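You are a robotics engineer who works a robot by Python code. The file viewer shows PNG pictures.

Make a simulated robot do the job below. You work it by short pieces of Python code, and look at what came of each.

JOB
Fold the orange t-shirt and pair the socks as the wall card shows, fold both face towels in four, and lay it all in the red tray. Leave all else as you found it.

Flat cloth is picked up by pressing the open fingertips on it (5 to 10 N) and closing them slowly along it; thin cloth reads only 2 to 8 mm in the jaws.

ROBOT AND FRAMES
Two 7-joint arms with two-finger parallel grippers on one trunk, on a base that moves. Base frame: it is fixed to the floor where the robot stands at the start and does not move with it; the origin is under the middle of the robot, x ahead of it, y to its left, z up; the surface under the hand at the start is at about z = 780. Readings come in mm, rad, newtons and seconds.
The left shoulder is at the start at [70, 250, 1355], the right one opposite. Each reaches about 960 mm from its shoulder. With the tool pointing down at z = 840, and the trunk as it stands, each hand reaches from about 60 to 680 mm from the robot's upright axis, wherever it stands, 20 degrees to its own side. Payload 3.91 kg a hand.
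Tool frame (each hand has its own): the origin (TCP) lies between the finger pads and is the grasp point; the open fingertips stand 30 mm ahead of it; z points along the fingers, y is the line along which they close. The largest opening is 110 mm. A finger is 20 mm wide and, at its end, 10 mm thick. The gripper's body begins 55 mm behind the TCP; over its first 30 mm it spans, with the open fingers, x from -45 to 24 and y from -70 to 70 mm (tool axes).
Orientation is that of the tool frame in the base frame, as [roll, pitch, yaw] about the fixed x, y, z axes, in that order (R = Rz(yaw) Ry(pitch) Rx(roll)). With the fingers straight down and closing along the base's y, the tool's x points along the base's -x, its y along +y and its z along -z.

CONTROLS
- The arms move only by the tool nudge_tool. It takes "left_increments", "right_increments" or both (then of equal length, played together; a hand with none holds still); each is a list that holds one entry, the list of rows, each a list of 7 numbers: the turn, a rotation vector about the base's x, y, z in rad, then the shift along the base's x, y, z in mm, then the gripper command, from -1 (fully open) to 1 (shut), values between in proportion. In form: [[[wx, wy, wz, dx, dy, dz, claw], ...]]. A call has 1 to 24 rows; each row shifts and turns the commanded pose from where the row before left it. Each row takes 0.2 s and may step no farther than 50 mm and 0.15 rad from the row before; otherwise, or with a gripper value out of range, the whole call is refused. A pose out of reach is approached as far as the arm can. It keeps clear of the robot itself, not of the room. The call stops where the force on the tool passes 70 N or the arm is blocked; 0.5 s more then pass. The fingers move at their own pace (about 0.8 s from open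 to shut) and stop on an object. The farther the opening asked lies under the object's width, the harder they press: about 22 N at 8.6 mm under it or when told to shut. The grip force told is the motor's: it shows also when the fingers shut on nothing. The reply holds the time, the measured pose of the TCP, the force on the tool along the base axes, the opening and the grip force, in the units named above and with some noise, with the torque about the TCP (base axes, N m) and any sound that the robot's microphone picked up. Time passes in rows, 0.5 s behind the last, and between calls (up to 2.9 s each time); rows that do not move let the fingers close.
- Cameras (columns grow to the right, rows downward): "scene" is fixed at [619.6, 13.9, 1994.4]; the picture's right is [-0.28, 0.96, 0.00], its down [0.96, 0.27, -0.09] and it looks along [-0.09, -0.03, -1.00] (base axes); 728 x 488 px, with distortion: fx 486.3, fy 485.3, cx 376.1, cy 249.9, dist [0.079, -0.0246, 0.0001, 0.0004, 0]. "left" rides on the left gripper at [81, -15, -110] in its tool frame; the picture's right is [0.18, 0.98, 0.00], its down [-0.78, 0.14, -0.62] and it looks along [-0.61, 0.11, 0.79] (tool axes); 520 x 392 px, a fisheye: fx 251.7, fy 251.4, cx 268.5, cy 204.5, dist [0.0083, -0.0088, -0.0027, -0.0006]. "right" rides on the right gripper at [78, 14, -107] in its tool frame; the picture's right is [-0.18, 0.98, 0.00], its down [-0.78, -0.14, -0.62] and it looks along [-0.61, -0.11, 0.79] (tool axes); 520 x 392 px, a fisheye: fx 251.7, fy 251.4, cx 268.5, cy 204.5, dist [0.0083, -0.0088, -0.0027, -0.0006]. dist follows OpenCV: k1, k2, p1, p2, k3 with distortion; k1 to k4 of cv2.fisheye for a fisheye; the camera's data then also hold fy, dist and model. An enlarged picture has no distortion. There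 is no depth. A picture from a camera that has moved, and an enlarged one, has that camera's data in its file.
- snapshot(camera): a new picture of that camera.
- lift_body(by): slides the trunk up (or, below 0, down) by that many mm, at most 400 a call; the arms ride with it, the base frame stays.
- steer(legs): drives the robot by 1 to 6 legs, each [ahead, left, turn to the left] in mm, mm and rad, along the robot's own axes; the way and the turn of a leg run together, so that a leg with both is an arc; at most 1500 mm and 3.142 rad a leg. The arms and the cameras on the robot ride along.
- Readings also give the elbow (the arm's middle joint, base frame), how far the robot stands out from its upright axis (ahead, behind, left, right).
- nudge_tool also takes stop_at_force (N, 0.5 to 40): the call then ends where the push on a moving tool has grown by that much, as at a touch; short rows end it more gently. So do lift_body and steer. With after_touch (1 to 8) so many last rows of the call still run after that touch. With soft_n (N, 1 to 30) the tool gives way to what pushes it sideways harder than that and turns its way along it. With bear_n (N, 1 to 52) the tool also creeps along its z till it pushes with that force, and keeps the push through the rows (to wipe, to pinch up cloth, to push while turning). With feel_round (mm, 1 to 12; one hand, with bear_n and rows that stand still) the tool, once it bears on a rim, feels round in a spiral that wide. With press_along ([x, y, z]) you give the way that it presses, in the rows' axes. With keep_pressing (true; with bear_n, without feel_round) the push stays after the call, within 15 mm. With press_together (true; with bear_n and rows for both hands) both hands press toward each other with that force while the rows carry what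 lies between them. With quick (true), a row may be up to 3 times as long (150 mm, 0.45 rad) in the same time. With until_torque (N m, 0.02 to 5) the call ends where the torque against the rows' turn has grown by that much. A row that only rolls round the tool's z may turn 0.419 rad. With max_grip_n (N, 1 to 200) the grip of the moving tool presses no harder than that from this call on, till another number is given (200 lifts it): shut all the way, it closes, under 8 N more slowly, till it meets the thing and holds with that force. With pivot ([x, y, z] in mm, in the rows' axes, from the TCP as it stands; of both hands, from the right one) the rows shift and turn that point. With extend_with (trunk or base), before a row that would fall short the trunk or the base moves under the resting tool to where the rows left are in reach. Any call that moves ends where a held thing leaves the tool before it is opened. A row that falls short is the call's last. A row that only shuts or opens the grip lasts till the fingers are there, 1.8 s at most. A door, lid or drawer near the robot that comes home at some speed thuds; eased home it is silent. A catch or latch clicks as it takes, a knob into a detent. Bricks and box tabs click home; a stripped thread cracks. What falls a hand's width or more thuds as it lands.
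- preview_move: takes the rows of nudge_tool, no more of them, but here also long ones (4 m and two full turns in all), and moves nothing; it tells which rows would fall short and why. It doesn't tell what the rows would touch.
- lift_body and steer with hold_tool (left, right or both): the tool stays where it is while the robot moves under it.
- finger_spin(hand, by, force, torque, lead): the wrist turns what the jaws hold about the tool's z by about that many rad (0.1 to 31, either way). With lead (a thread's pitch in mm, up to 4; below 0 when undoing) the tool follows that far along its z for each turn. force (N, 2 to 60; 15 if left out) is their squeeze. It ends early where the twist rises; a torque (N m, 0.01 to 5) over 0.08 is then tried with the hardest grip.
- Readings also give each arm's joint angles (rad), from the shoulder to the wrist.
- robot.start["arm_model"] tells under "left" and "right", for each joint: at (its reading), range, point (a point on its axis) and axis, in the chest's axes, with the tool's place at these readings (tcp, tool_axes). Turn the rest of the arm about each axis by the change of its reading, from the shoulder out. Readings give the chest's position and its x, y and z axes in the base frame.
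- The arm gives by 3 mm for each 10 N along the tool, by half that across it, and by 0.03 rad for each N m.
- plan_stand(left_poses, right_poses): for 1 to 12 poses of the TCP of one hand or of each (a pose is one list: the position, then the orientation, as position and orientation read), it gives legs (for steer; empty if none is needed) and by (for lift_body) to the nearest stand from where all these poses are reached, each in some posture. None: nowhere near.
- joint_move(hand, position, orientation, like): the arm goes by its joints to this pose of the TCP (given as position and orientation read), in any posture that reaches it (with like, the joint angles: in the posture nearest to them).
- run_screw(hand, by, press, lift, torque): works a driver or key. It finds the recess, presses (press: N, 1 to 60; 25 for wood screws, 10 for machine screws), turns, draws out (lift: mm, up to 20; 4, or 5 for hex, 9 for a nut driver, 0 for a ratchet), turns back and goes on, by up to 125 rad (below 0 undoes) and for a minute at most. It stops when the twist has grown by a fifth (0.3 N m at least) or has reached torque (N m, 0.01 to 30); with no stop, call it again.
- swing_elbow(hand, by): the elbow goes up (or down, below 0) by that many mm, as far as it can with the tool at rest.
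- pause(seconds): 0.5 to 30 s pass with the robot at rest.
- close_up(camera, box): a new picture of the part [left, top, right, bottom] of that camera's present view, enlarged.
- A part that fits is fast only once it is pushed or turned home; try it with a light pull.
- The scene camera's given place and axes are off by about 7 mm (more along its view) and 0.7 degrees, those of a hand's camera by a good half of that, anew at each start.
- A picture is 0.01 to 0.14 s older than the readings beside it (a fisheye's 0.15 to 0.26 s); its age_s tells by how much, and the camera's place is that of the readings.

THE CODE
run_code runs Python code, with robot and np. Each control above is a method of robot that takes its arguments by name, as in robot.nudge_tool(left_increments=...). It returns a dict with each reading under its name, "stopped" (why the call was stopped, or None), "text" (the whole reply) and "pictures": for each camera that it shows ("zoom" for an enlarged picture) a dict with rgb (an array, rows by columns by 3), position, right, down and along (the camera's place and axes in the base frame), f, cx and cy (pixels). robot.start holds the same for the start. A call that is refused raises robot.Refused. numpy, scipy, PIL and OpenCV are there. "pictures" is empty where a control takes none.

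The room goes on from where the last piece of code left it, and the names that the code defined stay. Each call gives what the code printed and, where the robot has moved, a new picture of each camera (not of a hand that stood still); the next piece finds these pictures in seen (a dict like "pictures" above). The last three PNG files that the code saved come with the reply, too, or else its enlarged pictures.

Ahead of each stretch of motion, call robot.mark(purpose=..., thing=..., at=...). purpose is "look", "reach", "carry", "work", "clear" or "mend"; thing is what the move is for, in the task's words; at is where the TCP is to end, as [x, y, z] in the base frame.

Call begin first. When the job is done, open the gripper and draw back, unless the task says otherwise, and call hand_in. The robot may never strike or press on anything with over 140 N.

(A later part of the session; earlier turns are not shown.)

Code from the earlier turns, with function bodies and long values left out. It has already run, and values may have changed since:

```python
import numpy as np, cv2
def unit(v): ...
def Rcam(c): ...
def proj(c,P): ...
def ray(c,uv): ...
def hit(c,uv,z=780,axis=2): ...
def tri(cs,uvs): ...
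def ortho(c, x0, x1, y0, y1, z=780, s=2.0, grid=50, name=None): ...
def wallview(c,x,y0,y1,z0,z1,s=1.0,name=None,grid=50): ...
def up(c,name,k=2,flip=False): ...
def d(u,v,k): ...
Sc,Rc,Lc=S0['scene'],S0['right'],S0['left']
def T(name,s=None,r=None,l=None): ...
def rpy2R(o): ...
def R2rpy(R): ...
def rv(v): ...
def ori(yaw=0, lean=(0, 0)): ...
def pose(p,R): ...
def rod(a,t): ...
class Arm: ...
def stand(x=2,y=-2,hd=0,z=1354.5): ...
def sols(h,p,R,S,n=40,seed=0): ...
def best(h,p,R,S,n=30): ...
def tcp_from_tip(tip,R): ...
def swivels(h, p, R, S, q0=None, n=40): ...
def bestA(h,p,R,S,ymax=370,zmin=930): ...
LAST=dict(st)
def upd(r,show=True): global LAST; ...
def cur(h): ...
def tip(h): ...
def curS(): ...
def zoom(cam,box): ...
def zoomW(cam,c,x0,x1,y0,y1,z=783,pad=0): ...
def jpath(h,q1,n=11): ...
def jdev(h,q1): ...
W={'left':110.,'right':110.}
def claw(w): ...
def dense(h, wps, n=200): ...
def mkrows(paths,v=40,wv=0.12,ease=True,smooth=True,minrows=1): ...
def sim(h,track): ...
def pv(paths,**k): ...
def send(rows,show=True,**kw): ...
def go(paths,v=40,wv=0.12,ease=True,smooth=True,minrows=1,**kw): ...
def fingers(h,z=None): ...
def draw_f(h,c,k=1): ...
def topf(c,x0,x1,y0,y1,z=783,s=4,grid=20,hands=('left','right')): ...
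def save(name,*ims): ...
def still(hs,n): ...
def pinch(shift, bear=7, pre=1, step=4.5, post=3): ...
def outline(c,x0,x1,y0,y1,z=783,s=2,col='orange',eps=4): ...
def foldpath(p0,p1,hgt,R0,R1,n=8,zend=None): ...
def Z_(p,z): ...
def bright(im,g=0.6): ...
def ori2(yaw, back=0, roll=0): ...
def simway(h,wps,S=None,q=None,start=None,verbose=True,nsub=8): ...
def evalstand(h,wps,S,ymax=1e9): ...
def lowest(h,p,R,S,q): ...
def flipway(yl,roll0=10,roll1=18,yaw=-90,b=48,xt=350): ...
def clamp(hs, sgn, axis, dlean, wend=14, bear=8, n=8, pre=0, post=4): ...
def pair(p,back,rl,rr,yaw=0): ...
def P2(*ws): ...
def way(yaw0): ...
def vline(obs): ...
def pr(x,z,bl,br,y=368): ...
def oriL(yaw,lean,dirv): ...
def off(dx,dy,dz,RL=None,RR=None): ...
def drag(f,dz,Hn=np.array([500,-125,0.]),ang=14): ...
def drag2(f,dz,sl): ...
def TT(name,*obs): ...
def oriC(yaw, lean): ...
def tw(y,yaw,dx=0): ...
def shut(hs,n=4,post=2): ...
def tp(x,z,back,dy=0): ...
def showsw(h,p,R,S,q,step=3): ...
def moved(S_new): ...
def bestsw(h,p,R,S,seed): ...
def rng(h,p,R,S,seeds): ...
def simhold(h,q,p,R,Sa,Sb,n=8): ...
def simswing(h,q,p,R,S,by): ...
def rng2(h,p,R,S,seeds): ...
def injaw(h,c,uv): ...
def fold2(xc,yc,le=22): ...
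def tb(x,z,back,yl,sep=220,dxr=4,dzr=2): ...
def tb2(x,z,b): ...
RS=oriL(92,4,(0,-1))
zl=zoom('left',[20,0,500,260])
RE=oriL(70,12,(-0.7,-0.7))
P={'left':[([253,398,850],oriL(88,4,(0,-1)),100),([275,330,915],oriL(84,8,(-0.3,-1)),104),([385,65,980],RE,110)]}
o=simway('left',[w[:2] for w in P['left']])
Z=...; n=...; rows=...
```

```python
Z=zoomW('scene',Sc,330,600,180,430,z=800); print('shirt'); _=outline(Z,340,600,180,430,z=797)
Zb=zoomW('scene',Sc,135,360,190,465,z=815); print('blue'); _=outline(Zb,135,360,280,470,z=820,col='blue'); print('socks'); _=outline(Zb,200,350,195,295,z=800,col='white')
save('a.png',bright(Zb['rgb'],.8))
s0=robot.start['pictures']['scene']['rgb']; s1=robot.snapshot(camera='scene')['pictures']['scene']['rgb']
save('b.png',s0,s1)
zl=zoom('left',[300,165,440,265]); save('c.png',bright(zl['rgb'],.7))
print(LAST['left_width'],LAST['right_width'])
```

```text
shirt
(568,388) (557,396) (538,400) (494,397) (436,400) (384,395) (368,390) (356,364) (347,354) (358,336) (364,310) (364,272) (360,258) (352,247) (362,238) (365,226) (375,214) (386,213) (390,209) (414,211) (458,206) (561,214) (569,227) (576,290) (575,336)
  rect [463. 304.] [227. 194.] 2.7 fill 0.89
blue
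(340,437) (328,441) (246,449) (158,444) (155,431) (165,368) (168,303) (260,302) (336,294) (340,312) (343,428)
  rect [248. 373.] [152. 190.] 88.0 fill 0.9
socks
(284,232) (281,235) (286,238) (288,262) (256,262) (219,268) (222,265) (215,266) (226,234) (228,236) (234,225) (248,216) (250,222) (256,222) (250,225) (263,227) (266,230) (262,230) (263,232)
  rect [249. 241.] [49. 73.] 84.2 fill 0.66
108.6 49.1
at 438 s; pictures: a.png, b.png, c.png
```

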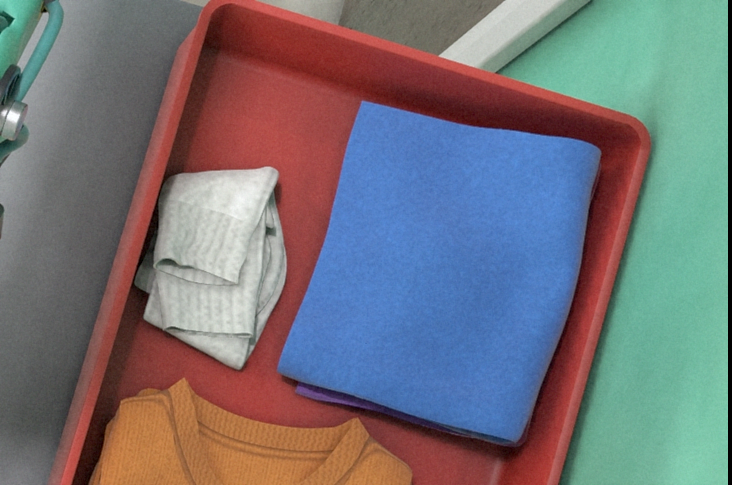

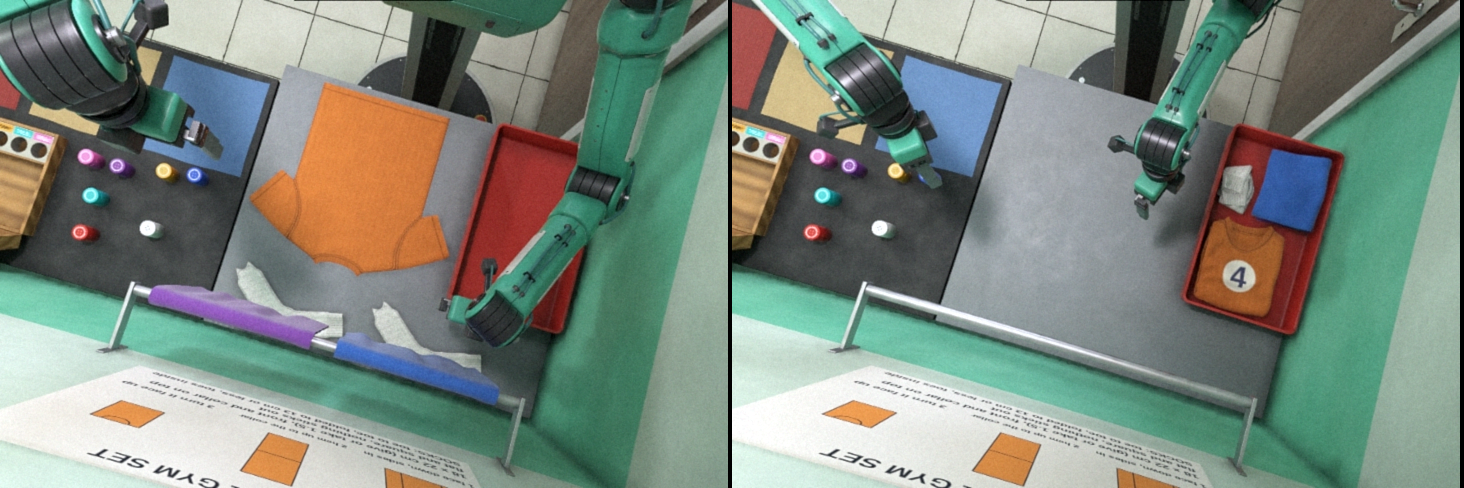

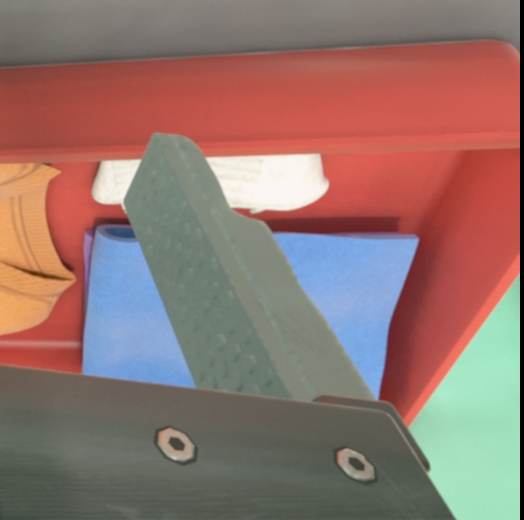

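```python
def edgepts(x0,x1,y0,y1,z,side):
    Zc=zoomW('scene',Sc,x0,x1,y0,y1,z=z); s=5; im=ortho(Zc,x0,x1,y0,y1,z=z,s=s,grid=0).astype(float); im=cv2.GaussianBlur(im,(0,0),1.5)
    g=im[...,1]-0.5*im[...,0]*0.6-im[...,2]*0.3   # orange has more green than the red floor
    out=[]
    for i in range(10,g.shape[0]-10,25):
        row=g[i-4:i+5].mean(0); d=np.gradient(row); j=d.argmax() if side=='L' else d.argmin()
        out.append((x1-i/s,y1-j/s))
    return np.array(out),im.astype(np.uint8)
Lp_=[];Rp_=[];ims=[]
for x0,x1 in((375,470),(465,560)):
    a,i1=edgepts(x0,x1,380,415,799,'L'); b,i2=edgepts(x0,x1,200,230,790,'R'); Lp_.append(a); Rp_.append(b); ims+= [i1,i2]
Lp_=np.vstack(Lp_);Rp_=np.vstack(Rp_); o=np.argsort(Lp_[:,0])
print(np.c_[Lp_[o],Rp_[o][:,1],Lp_[o][:,1]-Rp_[o][:,1]].round(1)[::2])
w=[(np.ptp(np.r_[Lp_,Rp_]@[np.sin(a),np.cos(a)]),np.degrees(a)) for a in np.radians(np.arange(-5,5.1,1))]; print(np.round(w,1).tolist())
save('a.png',*[bright(i,.8) for i in ims])
robot.mark(purpose='clear',thing='all done, open the right gripper',at=[490,-350,1158])
r=send({'right':[[0,0,0,0,0,0,-1.0] for i in range(3)]})
```

```text
[[378.  393.2 215.6 177.6]
 [388.  394.6 213.  181.6]
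 [398.  395.4 212.2 183.2]
 [408.  396.2 213.  183.2]
 [418.  397.  211.4 185.6]
 [428.  397.6 210.4 187.2]
 [438.  398.2 209.8 188.4]
 [448.  398.6 217.  181.6]
 [458.  398.6 209.2 189.4]
 [468.  397.8 209.4 188.4]
 [473.  397.4 210.2 187.2]
 [483.  397.2 211.6 185.6]
 [493.  396.6 212.  184.6]
 [503.  397.2 212.4 184.8]
 [513.  397.4 212.8 184.6]
 [523.  397.8 214.  183.8]
 [533.  399.4 213.2 186.2]
 [543.  399.2 213.6 185.6]
 [553.  396.8 214.4 182.4]]
[[194.1, -5.0], [191.8, -4.0], [190.2, -3.0], [190.0, -2.0], [189.6, -1.0], [190.4, 0.0], [191.8, 1.0], [193.2, 2.0], [195.1, 3.0], [197.5, 4.0], [199.8, 5.0]]
t 440.2 stopped None
  left p [ 380.1   61.  1008.9] tip [384.5  65.4 979.5] o [-3.05  0.19 -1.91] F [0.2, -0.1, -0.2] w 108.6 g 0.1 
     elb [-3.0, 106.9, 1106.0] q [-0.17 -0.16 -0.31  1.99 -0.39 -1.74  1.37]
  right p [ 490.4 -349.1 1158.8] tip [ 499.7 -344.  1130.7] o [-2.79 -0.08 -0.86] F [-0.8, -0.1, -0.5] w 109.7 g 0.2 
     elb [219.0, -677.1, 1407.0] q [ 1.    1.17 -1.38  2.14  1.   -1.09 -1.23]
  base [-20.7, -71.8, 0.035] chest [-16.0, -75.6, 1496.9]
   ['left_mean force: [0.22, -0.07, -0.34]', 'right_mean force: [-0.81, -0.19, -0.49]', "right joints allow a turn about the tool's z of: [5.411, -1.745]", 'stops so far: 1']
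at 440 s; pictures: scene, right, a.png
```

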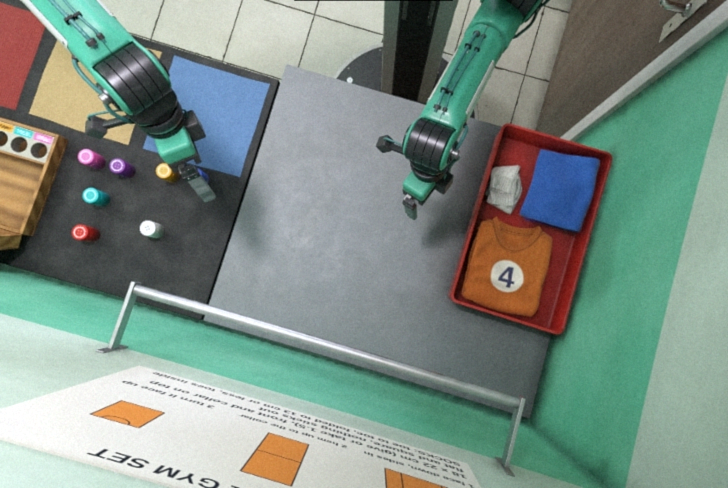

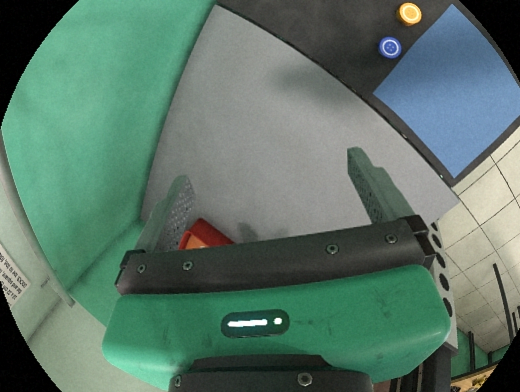

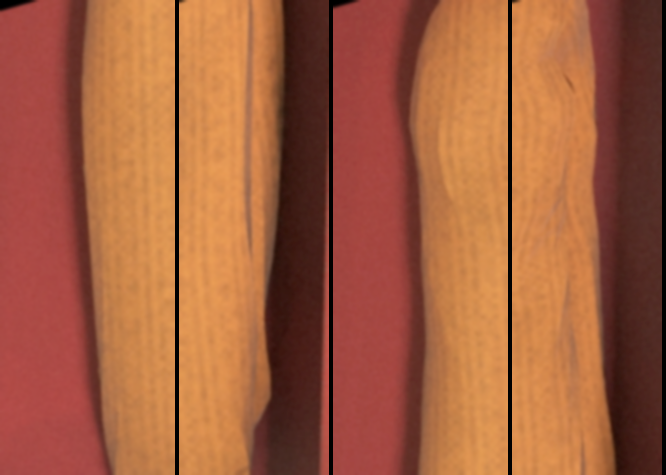

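Request:
hand_in()

```text
Handed in.
```

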